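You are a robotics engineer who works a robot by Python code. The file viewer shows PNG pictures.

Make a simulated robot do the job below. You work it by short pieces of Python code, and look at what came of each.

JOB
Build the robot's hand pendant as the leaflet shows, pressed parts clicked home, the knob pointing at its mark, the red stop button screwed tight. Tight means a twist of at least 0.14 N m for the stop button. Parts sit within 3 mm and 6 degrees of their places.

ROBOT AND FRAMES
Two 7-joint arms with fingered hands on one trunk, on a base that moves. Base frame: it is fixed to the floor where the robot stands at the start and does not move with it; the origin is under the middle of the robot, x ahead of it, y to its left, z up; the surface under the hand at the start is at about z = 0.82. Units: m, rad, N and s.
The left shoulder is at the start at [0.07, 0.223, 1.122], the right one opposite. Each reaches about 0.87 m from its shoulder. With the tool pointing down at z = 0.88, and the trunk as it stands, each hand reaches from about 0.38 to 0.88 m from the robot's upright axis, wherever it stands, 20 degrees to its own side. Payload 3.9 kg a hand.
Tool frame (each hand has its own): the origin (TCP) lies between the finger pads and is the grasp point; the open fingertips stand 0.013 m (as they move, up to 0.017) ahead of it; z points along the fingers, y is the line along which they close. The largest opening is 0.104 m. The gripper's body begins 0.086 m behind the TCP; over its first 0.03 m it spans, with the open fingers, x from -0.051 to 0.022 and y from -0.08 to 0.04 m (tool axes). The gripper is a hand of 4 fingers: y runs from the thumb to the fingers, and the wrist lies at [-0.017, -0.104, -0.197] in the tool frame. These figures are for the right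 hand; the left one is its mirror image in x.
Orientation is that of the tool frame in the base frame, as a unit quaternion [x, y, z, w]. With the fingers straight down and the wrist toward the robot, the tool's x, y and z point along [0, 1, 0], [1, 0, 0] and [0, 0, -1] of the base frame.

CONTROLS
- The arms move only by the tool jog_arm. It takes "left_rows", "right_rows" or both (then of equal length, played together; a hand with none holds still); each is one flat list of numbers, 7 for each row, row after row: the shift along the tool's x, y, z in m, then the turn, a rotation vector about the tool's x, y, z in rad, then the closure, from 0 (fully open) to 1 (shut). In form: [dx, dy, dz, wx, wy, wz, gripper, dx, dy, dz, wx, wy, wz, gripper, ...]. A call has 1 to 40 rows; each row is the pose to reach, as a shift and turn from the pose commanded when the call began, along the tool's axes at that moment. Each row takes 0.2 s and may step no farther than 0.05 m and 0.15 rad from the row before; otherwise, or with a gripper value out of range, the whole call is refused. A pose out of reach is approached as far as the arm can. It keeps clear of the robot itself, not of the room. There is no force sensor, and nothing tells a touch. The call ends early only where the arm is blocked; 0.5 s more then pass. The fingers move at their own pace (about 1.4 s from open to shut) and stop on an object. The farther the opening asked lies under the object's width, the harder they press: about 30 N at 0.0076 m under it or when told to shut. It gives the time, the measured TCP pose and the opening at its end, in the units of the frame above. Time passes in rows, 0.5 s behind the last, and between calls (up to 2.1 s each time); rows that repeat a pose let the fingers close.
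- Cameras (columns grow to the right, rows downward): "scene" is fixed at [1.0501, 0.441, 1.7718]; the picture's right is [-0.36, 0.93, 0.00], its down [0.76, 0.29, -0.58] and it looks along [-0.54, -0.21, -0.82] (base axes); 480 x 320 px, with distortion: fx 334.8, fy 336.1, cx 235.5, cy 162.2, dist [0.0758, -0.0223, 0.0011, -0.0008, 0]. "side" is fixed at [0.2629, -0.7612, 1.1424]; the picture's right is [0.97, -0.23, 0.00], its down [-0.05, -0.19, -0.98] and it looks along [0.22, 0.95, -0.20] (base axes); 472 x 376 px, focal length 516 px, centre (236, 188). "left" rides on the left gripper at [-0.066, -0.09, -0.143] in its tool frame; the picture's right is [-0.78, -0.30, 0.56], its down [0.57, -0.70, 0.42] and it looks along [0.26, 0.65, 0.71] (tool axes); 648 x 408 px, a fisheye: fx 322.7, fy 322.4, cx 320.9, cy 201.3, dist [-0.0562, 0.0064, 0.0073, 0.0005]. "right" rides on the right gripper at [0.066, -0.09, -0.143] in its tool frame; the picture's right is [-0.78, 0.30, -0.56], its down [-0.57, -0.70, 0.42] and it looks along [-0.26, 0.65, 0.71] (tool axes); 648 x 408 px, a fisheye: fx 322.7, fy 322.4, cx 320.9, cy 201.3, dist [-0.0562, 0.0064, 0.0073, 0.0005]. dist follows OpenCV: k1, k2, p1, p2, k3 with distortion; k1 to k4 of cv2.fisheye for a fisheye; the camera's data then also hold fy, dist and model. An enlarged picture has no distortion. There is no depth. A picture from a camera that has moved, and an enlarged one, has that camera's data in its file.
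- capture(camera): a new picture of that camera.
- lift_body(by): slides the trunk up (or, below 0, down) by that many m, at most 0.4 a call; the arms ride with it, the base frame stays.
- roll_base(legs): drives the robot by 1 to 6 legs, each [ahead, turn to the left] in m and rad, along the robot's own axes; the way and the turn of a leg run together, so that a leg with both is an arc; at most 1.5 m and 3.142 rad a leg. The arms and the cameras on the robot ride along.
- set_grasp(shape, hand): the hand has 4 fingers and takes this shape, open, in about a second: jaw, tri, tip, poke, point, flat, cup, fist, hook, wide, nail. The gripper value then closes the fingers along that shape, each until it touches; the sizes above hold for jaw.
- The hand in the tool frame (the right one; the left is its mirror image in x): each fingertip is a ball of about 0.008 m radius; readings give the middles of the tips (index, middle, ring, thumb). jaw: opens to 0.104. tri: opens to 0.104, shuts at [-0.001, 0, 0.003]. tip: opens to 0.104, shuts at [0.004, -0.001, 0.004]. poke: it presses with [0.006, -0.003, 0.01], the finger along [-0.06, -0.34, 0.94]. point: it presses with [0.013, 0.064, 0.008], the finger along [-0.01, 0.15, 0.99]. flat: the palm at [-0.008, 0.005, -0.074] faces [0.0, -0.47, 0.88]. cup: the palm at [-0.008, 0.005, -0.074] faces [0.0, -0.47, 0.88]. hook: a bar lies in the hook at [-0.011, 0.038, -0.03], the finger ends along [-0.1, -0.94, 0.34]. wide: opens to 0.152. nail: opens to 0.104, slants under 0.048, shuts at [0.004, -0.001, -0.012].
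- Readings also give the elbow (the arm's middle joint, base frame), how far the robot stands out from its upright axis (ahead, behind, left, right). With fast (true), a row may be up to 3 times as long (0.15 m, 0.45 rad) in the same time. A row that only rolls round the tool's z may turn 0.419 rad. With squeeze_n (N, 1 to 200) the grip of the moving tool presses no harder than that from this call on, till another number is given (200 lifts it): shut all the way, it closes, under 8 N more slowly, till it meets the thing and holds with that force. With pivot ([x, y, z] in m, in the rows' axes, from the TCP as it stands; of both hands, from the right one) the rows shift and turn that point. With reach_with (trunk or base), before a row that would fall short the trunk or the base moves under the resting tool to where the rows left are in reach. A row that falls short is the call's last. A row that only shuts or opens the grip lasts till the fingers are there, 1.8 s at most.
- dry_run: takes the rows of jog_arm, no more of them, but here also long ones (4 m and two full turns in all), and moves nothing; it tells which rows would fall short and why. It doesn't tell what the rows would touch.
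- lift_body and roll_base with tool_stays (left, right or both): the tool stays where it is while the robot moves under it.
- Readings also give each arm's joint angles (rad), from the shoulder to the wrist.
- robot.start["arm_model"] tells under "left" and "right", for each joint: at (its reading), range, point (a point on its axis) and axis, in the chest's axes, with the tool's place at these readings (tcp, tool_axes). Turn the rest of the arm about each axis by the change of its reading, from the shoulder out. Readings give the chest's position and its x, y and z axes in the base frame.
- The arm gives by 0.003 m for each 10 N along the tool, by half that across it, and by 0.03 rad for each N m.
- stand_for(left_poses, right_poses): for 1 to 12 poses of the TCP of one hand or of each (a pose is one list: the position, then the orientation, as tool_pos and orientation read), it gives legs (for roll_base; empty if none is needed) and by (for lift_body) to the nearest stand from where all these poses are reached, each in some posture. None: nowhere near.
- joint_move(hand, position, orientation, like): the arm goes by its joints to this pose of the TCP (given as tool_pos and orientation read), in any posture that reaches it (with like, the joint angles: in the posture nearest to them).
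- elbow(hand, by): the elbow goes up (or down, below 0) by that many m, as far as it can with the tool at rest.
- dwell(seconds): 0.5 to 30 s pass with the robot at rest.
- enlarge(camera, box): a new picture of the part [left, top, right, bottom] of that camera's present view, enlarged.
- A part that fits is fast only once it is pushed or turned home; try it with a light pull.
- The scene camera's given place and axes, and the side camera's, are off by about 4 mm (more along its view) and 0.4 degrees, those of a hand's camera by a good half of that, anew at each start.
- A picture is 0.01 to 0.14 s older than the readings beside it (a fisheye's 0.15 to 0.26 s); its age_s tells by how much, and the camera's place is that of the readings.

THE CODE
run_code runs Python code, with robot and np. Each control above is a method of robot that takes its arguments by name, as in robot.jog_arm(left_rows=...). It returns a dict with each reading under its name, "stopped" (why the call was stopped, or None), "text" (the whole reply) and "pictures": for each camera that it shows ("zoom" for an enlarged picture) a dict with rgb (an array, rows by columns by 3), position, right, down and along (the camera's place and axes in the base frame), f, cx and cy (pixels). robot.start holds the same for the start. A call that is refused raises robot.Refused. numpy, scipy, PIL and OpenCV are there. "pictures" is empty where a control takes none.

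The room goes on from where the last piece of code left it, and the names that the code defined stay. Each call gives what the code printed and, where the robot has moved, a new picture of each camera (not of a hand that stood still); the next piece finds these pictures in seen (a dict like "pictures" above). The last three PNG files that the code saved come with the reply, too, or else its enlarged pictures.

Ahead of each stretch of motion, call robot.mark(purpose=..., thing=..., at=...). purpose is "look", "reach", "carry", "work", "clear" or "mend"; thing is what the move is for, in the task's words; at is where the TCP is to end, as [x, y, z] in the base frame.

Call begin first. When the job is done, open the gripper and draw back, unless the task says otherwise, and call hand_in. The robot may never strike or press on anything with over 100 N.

Request:
begin()

```text
The code runs in /workdir/runs/start0.
time_s: 0.0
left_tool_pos: [0.4111, 0.4434, 1.042]
left_orientation: [0.707, 0.707, 0.0, -0.001]
left_finger_gap: 0.1038
left_shape: jaw
left_fingertips: [[-0.0125, 0.0584, 0.0034], [0.0109, 0.0602, 0.0032], [0.0346, 0.0602, 0.0005], [0.0, -0.0591, 0.0013]]
left_joint angles: [-0.014, 0.916, 0.721, 2.337, 1.164, -1.874, 0.274]
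left_elbow: [0.088, 0.4627, 0.9615]
right_tool_pos: [0.4956, 0.0973, 1.1151]
right_orientation: [0.707, 0.707, -0.001, 0.001]
right_finger_gap: 0.1035
right_shape: jaw
right_fingertips: [[0.0119, 0.0585, 0.0029], [-0.0112, 0.06, 0.0041], [-0.0356, 0.0589, 0.0006], [-0.0003, -0.0596, 0.001]]
right_joint angles: [1.871, 0.646, -1.129, 1.567, -1.824, 1.649, -1.845]
right_elbow: [0.355, -0.2542, 1.2595]
trunk travel left (down, up): [-0.575, 0.365]
robot x, y, heading: [-0.0004, -0.0003, -0.001]
stands out: [0.573, 0.235, 0.538, 0.32]
chest position: [-0.0, -0.0006, 1.1218]
chest axes: [[1.0, 0.0, -0.0002], [0.0, 1.0, -0.0002], [0.0002, 0.0002, 1.0]]
at 0 s; pictures: scene, right, left, side
```

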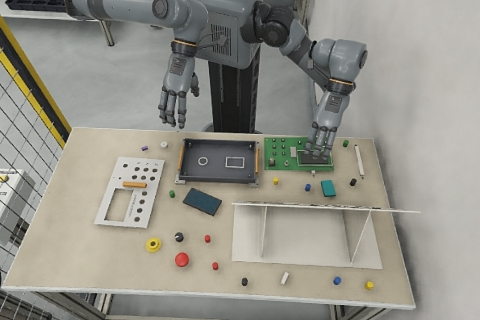

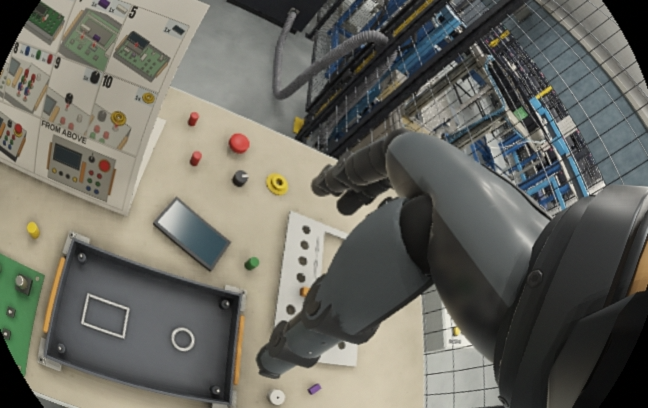

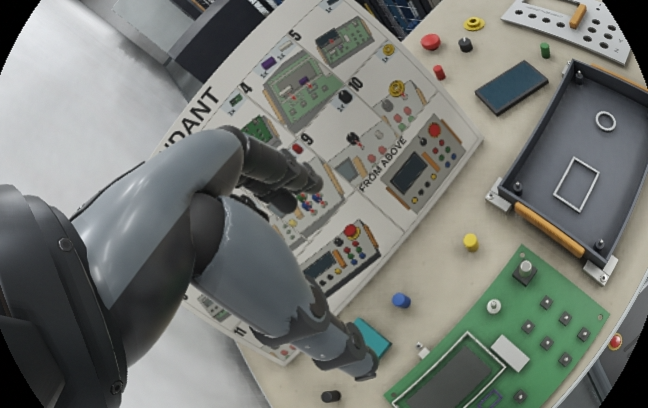

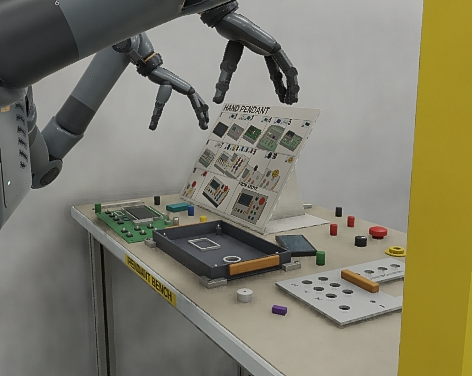

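```python
import numpy as np, cv2
from PIL import Image
print(robot.start.keys())
print(robot.start['arm_model'])
for k,v in robot.start['pictures'].items():
    print(k,{a:b for a,b in v.items() if a!='rgb'})
r=robot.enlarge(camera='side',box=[180,95,325,235])
print(r['text'])
z=r['pictures']['zoom']; print(z['rgb'].shape,{a:b for a,b in z.items() if a!='rgb'})
```

```text
dict_keys(['stopped', 'text', 'time_s', 'left_tool_pos', 'left_orientation', 'left_finger_gap', 'left_shape', 'left_fingertips', 'left_joint angles', 'left_elbow', 'right_tool_pos', 'right_orientation', 'right_finger_gap', 'right_shape', 'right_fingertips', 'right_joint angles', 'right_elbow', 'trunk travel left (down, up)', 'robot x, y, heading', 'stands out', 'chest position', 'chest axes', 'pictures', 'arm_model'])
{'left': {'at': [-0.01466, 0.9163, 0.72012, 2.33734, 1.16448, -1.87413, 0.27454], 'range': [[-1.15192, 2.96706], [-0.40143, 2.56563], [-2.56563, 2.56563], [0.03491, 2.51327], [-2.86234, 2.86234], [-2.00713, 2.00713], [-3.00197, 3.00197]], 'point': [[0.0698, 0.1534, 0.0001], [0.0695, 0.2229, 0.0001], [0.0685, 0.2917, -0.0527], [0.0887, 0.4644, -0.1606], [0.1644, 0.4615, -0.0767], [0.3061, 0.4608, 0.1168], [0.3392, 0.4608, 0.0729]], 'axis': [[0.0, -0.9553, -0.2957], [0.9999, 0.0043, -0.0139], [0.0119, -0.7935, 0.6085], [0.6531, -0.4547, -0.6056], [-0.5536, 0.2589, -0.7915], [-0.2165, -0.9625, -0.1634], [-0.602, -0.0002, 0.7985]], 'slides': [False, False, False, False, False, False, False], 'tcp': [0.4106, 0.444, -0.0797], 'tool_axes': [[0.0, 1.0, 0.0002], [1.0, 0.0, 0.0003], [0.0003, 0.0002, -1.0]]}, 'right': {'at': [1.87099, 0.64525, -1.12905, 1.56818, -1.82317, 1.65021, -1.84569], 'range': [[-1.15192, 2.96706], [-0.40143, 2.56563], [-2.56563, 2.56563], [0.03491, 2.51327], [-2.86234, 2.86234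], [-2.00713, 2.00713], [-3.00197, 3.00197]], 'point': [[0.0698, -0.1537, 0.0001], [0.0894, -0.2154, 0.0255], [0.1674, -0.2363, 0.0572], [0.3543, -0.2565, 0.138], [0.3994, -0.1591, 0.1736], [0.3911, 0.0799, 0.1904], [0.4242, 0.08, 0.1465]], 'axis': [[0.0, -0.9554, 0.2954], [0.2958, -0.2822, -0.9126], [0.8989, -0.2412, 0.3659], [-0.4056, -0.142, 0.9029], [0.1682, 0.9594, 0.2264], [-0.7686, 0.2714, -0.5793], [0.6019, 0.0003, -0.7986]], 'slides': [False, False, False, False, False, False, False], 'tcp': [0.4956, 0.0968, -0.0062], 'tool_axes': [[-0.0002, 1.0, 0.0002], [1.0, 0.0002, 0.0001], [0.0001, 0.0002, -1.0]]}}
scene {'position': array([1.0501, 0.441 , 1.7718]), 'right': array([-0.3554,  0.9347,  0.    ]), 'down': array([ 0.7624,  0.2899, -0.5785]), 'along': array([-0.5407, -0.2056, -0.8157]), 'f': 334.8, 'cx': 235.5, 'cy': 162.2, 'fy': 336.1, 'dist': array([ 0.0758, -0.0223,  0.0011, -0.0008,  0.    ]), 'model': 'radial', 'age_s': 0.061}
right {'position': array([0.4062, 0.1637, 1.2604]), 'right': array([ 0.2972, -0.7755,  0.557 ]), 'down': array([-0.701 , -0.5733, -0.4242]), 'along': array([ 0.6483, -0.2645, -0.714 ]), 'f': 322.7, 'cx': 320.9, 'cy': 201.3, 'fy': 322.4, 'dist': array([-0.0562,  0.0064,  0.0073,  0.0005]), 'model': 'fisheye', 'age_s': 0.204}
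left {'position': array([0.323 , 0.3781, 1.1857]), 'right': array([-0.2965, -0.7755, -0.5574]), 'down': array([-0.7016,  0.5729, -0.4237]), 'along': array([ 0.648 ,  0.2654, -0.714 ]), 'f': 322.7, 'cx': 320.9, 'cy': 201.3, 'fy': 322.4, 'dist': array([-0.0562,  0.0064,  0.0073,  0.0005]), 'model': 'fisheye', 'age_s': 0.232}
side {'position': array([ 0.2629, -0.7612,  1.1424]), 'right': array([ 0.9734, -0.229 ,  0.    ]), 'down': array([-0.0457, -0.1942, -0.9799]), 'along': array([ 0.2244,  0.9539, -0.1995]), 'f': 516.5, 'cx': 236.0, 'cy': 188.0, 'age_s': 0.059}
2.69 times; it has an f, cx and cy of its own
(376, 472, 3) {'position': array([ 0.2629, -0.7612,  1.1424]), 'right': array([ 0.9734, -0.229 ,  0.    ]), 'down': array([-0.0457, -0.1942, -0.9799]), 'along': array([ 0.2244,  0.9539, -0.1995]), 'f': 1387.2, 'cx': 191.7, 'cy': 249.8, 'age_s': 0.059}
at 0 s; pictures: 002_zoom.png
```

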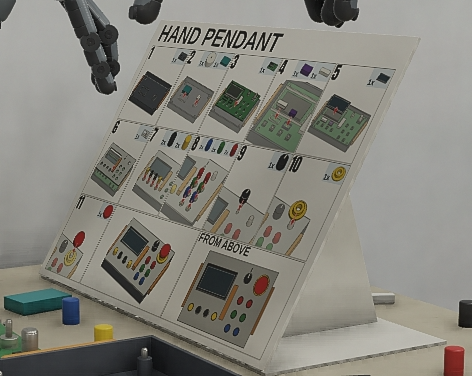

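```python
def zoom(cam,box,name=None,scale=1):
    r=robot.enlarge(camera=cam,box=[int(b) for b in box])
    z=r['pictures']['zoom']
    if name:
        im=Image.fromarray(z['rgb'])
        if scale!=1: im=im.resize((int(im.width*scale),int(im.height*scale)),Image.LANCZOS)
        im.save(name)
    return z
a=zoom('side',[215,105,290,165],'a.png',2)
b=zoom('side',[190,135,270,200],'b.png',2)
c=zoom('left',[200,10,400,140],'c.png',2)
import os; print(os.getcwd(), os.listdir('.'))
```

```text
/workdir/runs/start0 ['now.json', '.link', '.new', 'a.png', '.mark', 'c.png', '.shown', 'printed.txt', 'pics', 'b.png']
at 0 s; pictures: a.png, b.png, c.png
```

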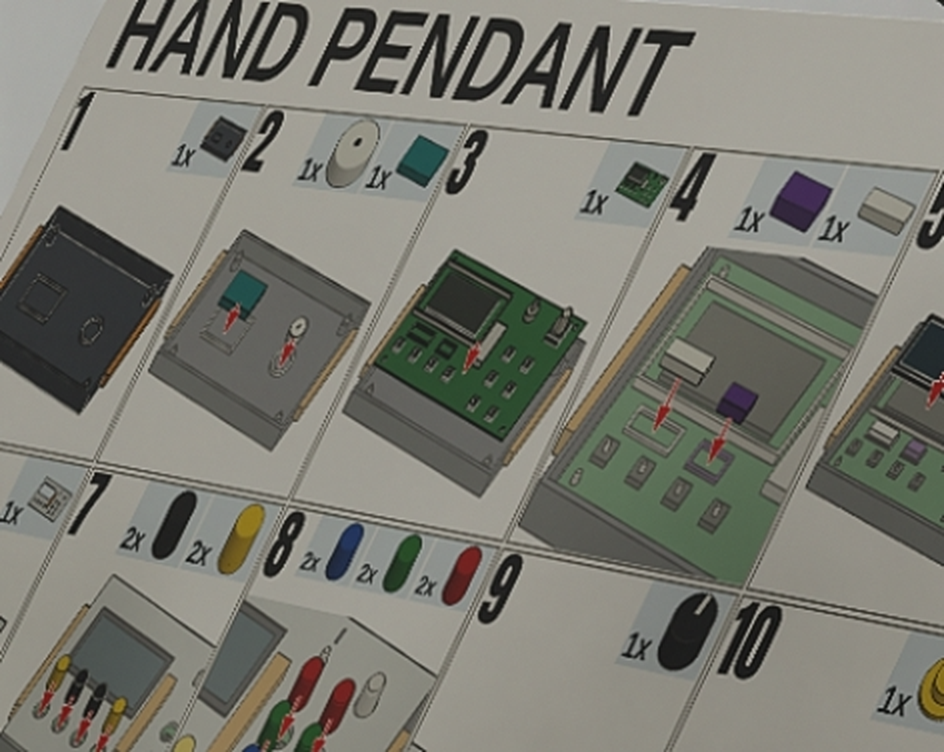

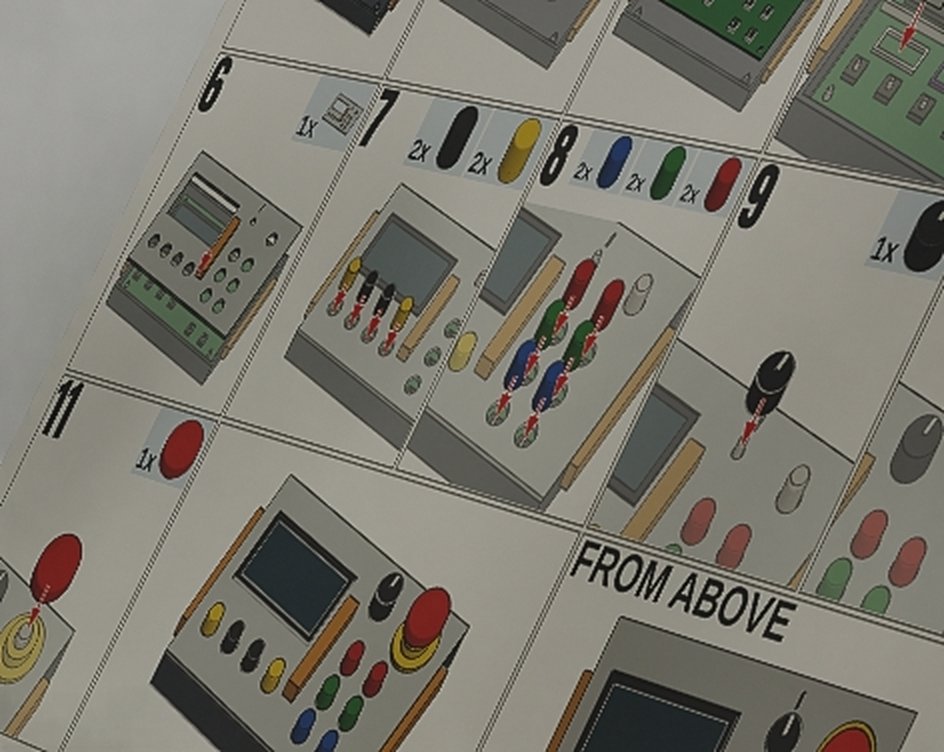

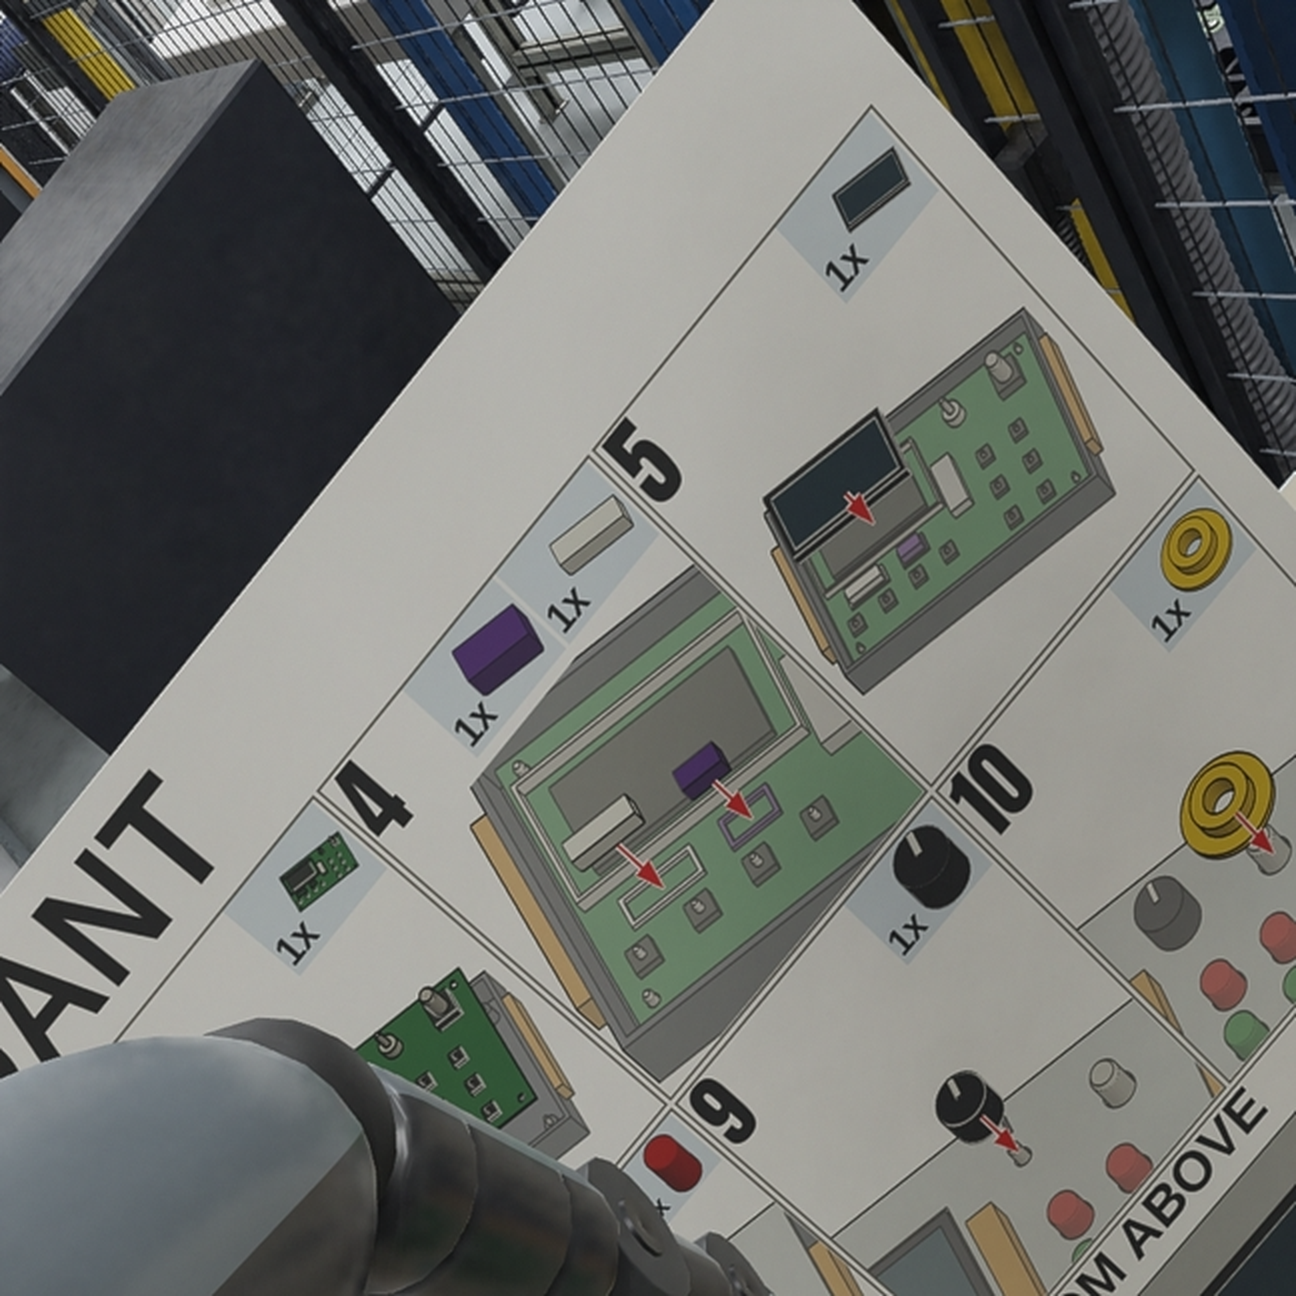

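```python
a=zoom('left',[280,110,490,310],'a.png',2)
b=zoom('right',[0,0,200,220],'b.png',2)
c=zoom('side',[180,165,280,230],'c.png',2)
print({k:v for k,v in a.items() if k!='rgb'}, a['rgb'].shape)
```

```text
{'position': array([0.323 , 0.3781, 1.1857]), 'right': array([-0.2965, -0.7755, -0.5574]), 'down': array([-0.7016,  0.5729, -0.4237]), 'along': array([ 0.648 ,  0.2654, -0.714 ]), 'f': 858.2, 'cx': 114.5, 'cy': 294.1, 'age_s': 0.232} (648, 648, 3)
at 0 s; pictures: a.png, b.png, c.png
```

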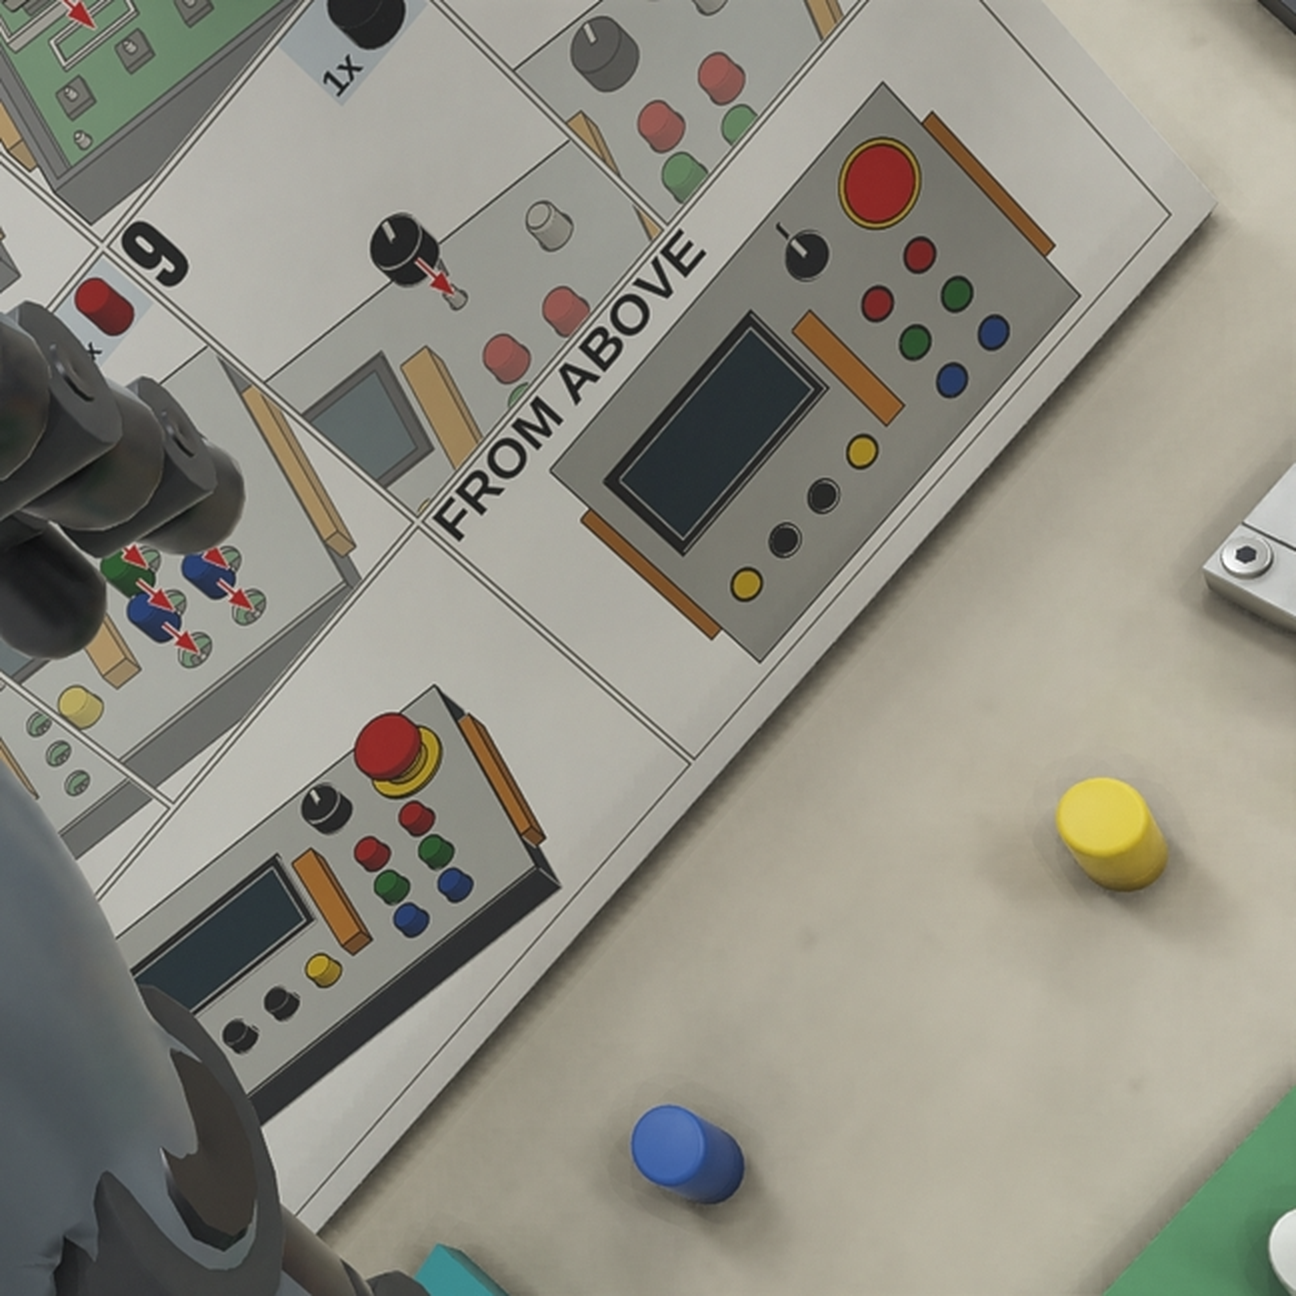

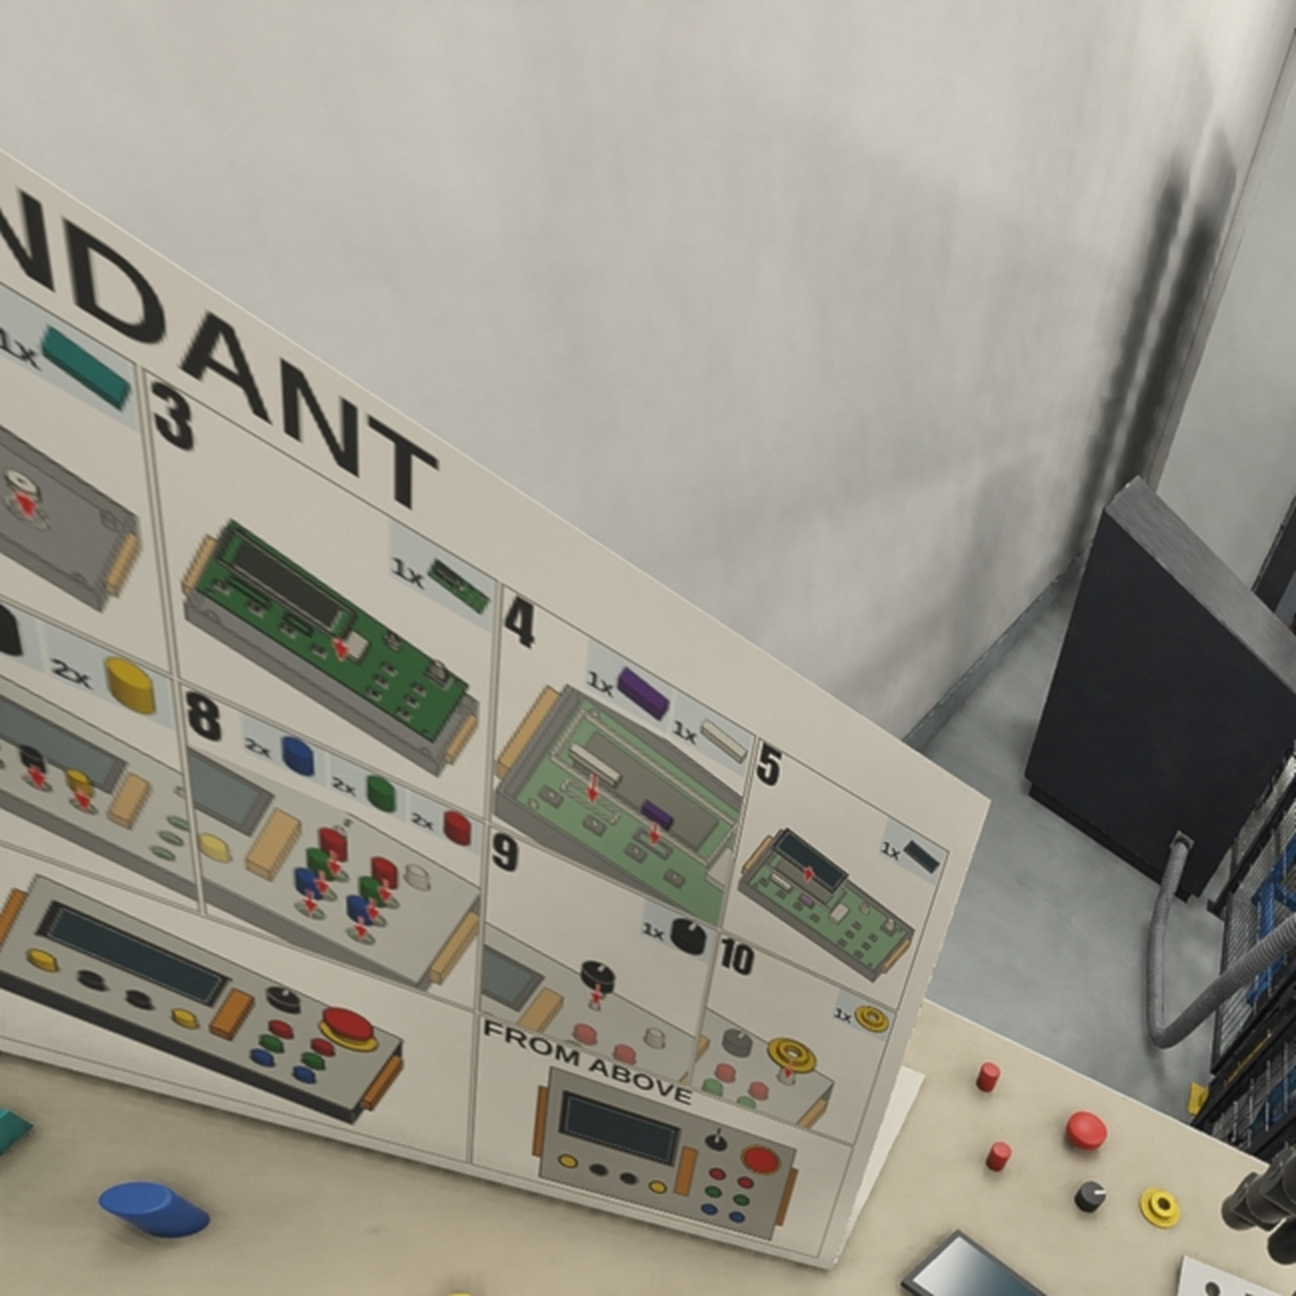

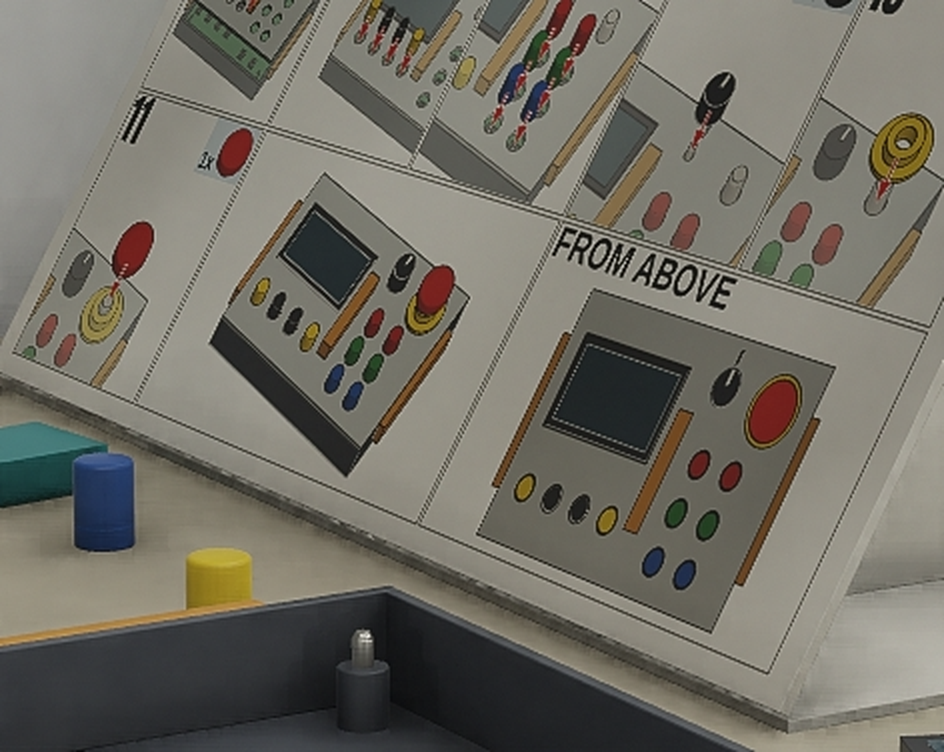

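```python
a=zoom('scene',[85,135,265,255],'a.png',2.5)
b=zoom('scene',[240,120,420,240],'b.png',2.5)
c=zoom('scene',[135,190,405,310],'c.png',2.5)
for z in (a,b,c): print({k:v for k,v in z.items() if k in('f','cx','cy')}, z['rgb'].shape)
```

```text
{'f': 901.0, 'cx': 399.7, 'cy': 72.8} (320, 480, 3)
{'f': 899.3, 'cx': -9.2, 'cy': 112.7} (320, 480, 3)
{'f': 603.0, 'cx': 179.6, 'cy': 31.3} (320, 480, 3)
at 0 s; pictures: a.png, b.png, c.png
```

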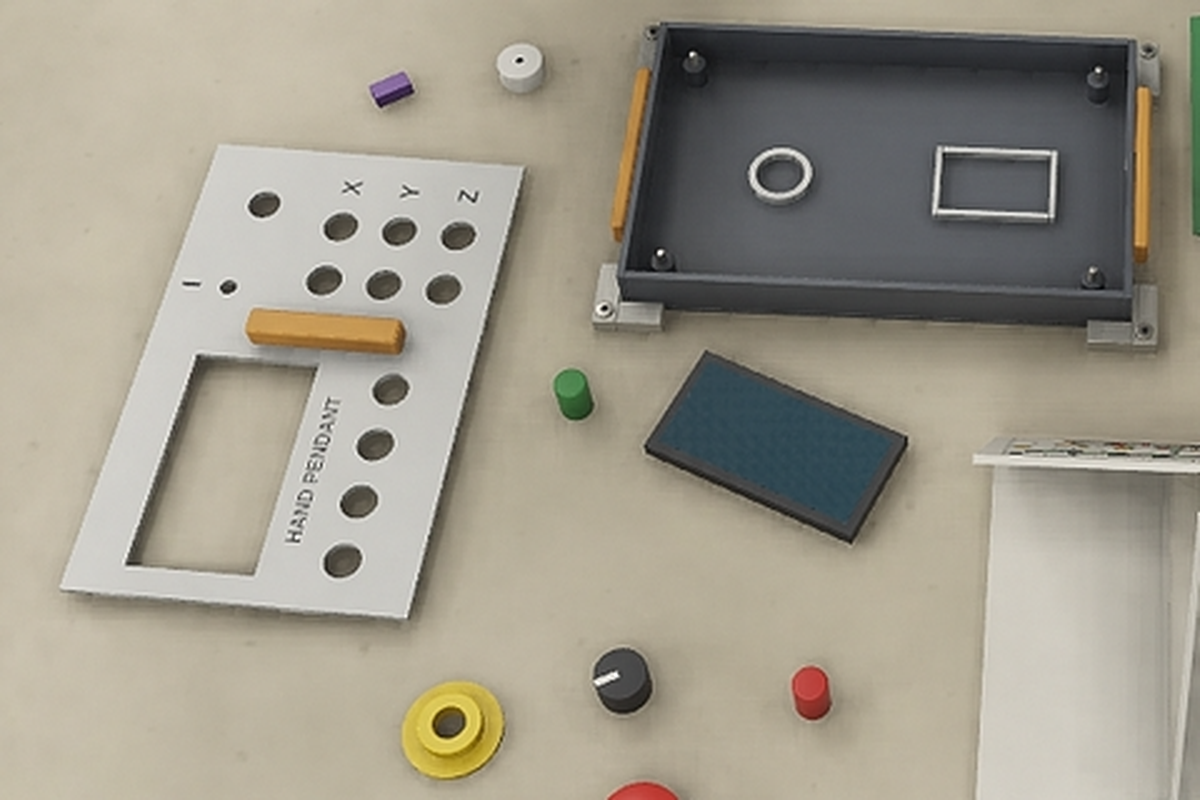

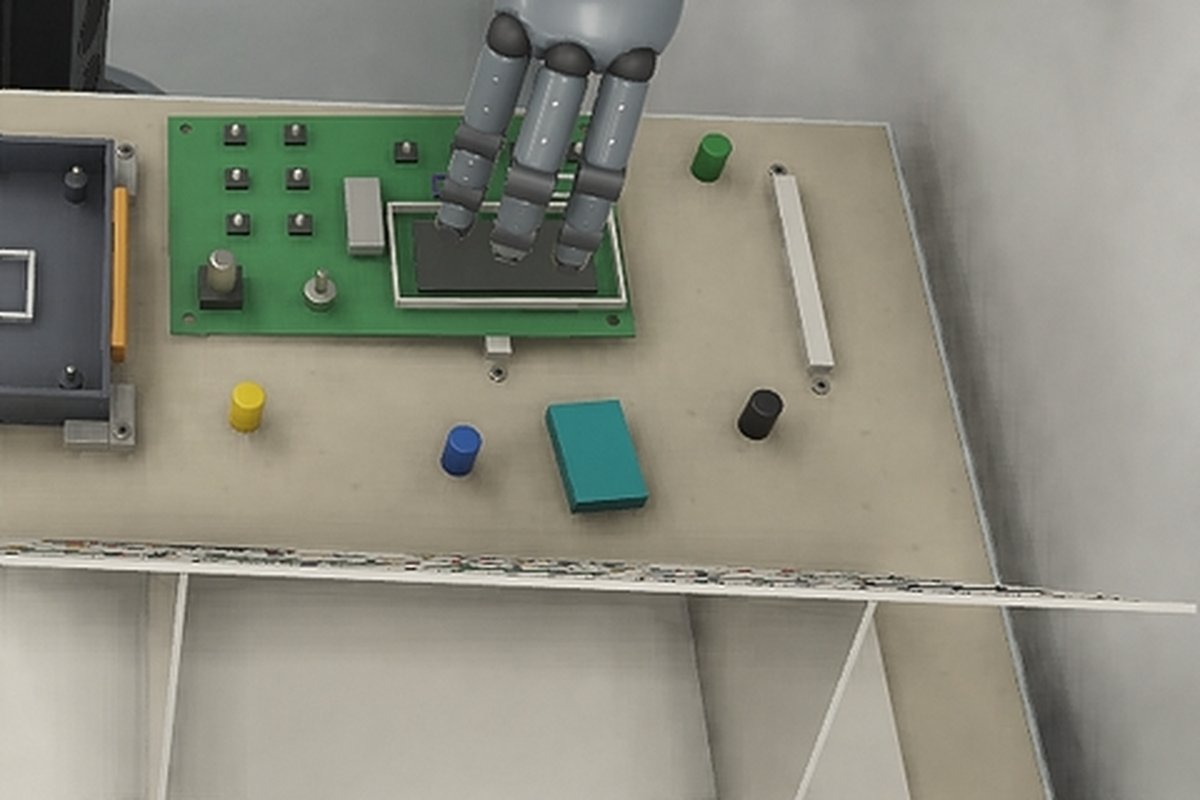

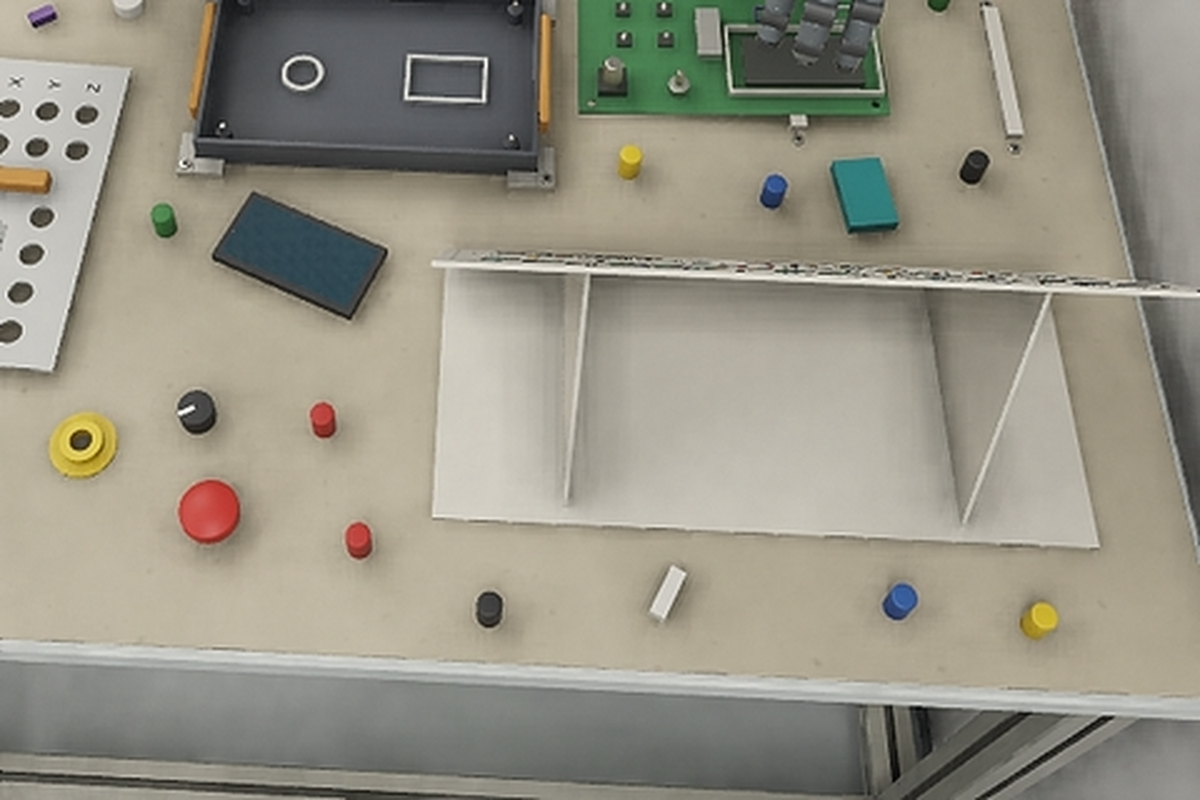

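```python
lib = r'''
import numpy as np, cv2
from PIL import Image, ImageDraw
from scipy.spatial.transform import Rotation as Rot
def camR(p):
    M=np.array([p['right'],p['down'],p['along']],float).T
    U,_,Vt=np.linalg.svd(M); return U@Vt
def proj(p,P):
    P=np.atleast_2d(np.array(P,float)); Q=(P-p['position'])@camR(p)
    fx=p['f']; fy=p.get('fy',fx)
    m=p.get('model')
    if m=='fisheye':
        r=np.hypot(Q[:,0],Q[:,1]); th=np.arctan2(r,Q[:,2]); k=p['dist']
        td=th*(1+k[0]*th**2+k[1]*th**4+k[2]*th**6+k[3]*th**8)
        s=td/np.maximum(r,1e-12); x=Q[:,0]*s; y=Q[:,1]*s
    else:
        x=Q[:,0]/Q[:,2]; y=Q[:,1]/Q[:,2]
        if m=='radial':
            k1,k2,p1,p2,k3=p['dist']; r2=x*x+y*y; s=1+k1*r2+k2*r2**2+k3*r2**3
            x,y=x*s+2*p1*x*y+p2*(r2+2*x*x), y*s+p1*(r2+2*y*y)+2*p2*x*y
    return np.stack([fx*x+p['cx'],fy*y+p['cy']],1)
def ray(p,u,v):
    fx=p['f']; fy=p.get('fy',fx); m=p.get('model')
    K=np.array([[fx,0,p['cx']],[0,fy,p['cy']],[0,0,1.]])
    pt=np.array([[[u,v]]],float)
    if m=='fisheye': x,y=cv2.fisheye.undistortPoints(pt,K,np.array(p['dist'],float))[0,0]
    elif m=='radial': x,y=cv2.undistortPoints(pt,K,np.array(p['dist'],float))[0,0]
    else: x,y=(u-p['cx'])/fx,(v-p['cy'])/fy
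    d=camR(p)@np.array([x,y,1.]); return np.array(p['position'],float),d/np.linalg.norm(d)
def onz(p,u,v,z):
    o,d=ray(p,u,v); return o+d*(z-o[2])/d[2]
def tri(rays):
    A=np.zeros((3,3)); b=np.zeros(3)
    for o,d in rays:
        M=np.eye(3)-np.outer(d,d); A+=M; b+=M@o
    X=np.linalg.solve(A,b)
    return X,[float(np.linalg.norm((np.eye(3)-np.outer(d,d))@(X-o))) for o,d in rays]
def ortho(p,z,c,w,h,res,ang=0.):
    # top view; picture up = direction ang (from +x), right = ang-90deg ; centre c
    W=int(round(w/res)); H=int(round(h/res))
    up=np.array([np.cos(ang),np.sin(ang)]); rt=np.array([np.sin(ang),-np.cos(ang)])
    uu,vv=np.meshgrid((np.arange(W)+.5-W/2)*res,(H/2-np.arange(H)-.5)*res)
    P=np.stack([c[0]+uu*rt[0]+vv*up[0],c[1]+uu*rt[1]+vv*up[1],np.full(uu.shape,z)],-1).reshape(-1,3)
    q=proj(p,P).reshape(H,W,2).astype(np.float32)-0.5
    return cv2.remap(p['rgb'],q[...,0],q[...,1],cv2.INTER_CUBIC,borderValue=(0,0,0))
def save(a,name,scale=1):
    im=Image.fromarray(a)
    if scale!=1: im=im.resize((int(im.width*scale),int(im.height*scale)),Image.BICUBIC)
    im.save(name)
'''
open('lib.py','w').write(lib); exec(lib)
S0=robot.start['pictures']
# tiles of the scene camera
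tiles=[]
for y0 in range(115,310,50):
    for x0 in range(60,420,75):
        tiles.append(zoom('scene',[x0,y0,min(x0+90,480),min(y0+60,320)]))
def mosaic(tiles,z,c,w,h,res,ang):
    out=None
    for t in tiles:
        o=ortho(t,z,c,w,h,res,ang)
        m=ortho(dict(t,rgb=np.pad(np.full((t['rgb'].shape[0]-8,t['rgb'].shape[1]-8,3),255,np.uint8),((4,4),(4,4),(0,0)))),z,c,w,h,res,ang)[...,0]>250
        if out is None: out=np.zeros_like(o)
        out[m]=o[m]
    return out
M=mosaic(tiles,0.82,(0.58,0.22),1.2,0.75,0.0008,0.0+np.radians(20))
save(M,'a.png')
```

```text
at 0 s; pictures: a.png
```

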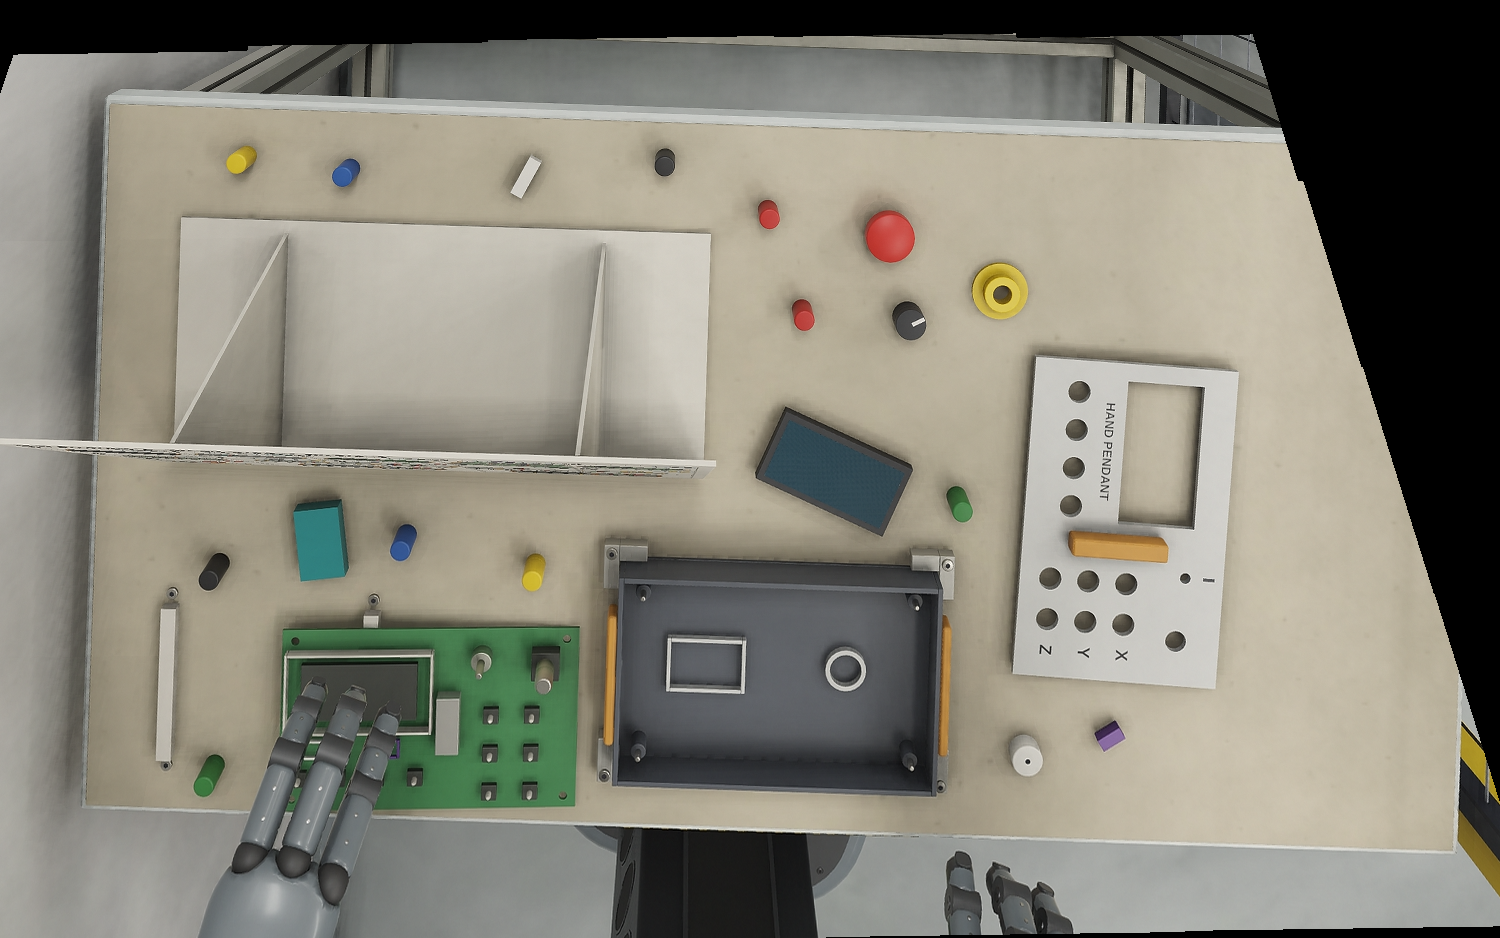

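```python
CUR={}
def cap(cam):
    CUR[cam]=robot.capture(camera=cam)['pictures'][cam]; return CUR[cam]
def look(cam,P,w,name=None,scale=1,fresh=False):
    p=cap(cam) if (fresh or cam not in CUR) else CUR[cam]
    H,W=p['rgb'].shape[:2]
    P=np.array(P,float); q=proj(p,P)[0]; d=np.linalg.norm(P-p['position'])
    hw=max(w/2/d*p['f'],4); hh=hw*(H/W if cam in('scene','side') else 1)
    box=[max(0,q[0]-hw),max(0,q[1]-hh),min(W,q[0]+hw),min(H,q[1]+hh)]
    return zoom(cam,np.round(box),name,scale)
a=look('left',[0.36,0.40,0.83],0.30,'a.png',2)
b=look('side',[0.36,0.42,0.83],0.36,'b.png',2.5)
c=look('right',[0.42,0.14,0.83],0.32,'c.png',2)
for z in (a,b,c): print({k:v for k,v in z.items() if k in('f','cx','cy')}, z['rgb'].shape)
```

```text
{'f': 298.6, 'cx': 7.5, 'cy': 7.5} (648, 648, 3)
{'f': 1603.9, 'cx': 468.9, 'cy': 93.3} (376, 472, 3)
{'f': 315.4, 'cx': 676.3, 'cy': -28.6} (648, 648, 3)
at 0 s; pictures: a.png, b.png, c.png
```

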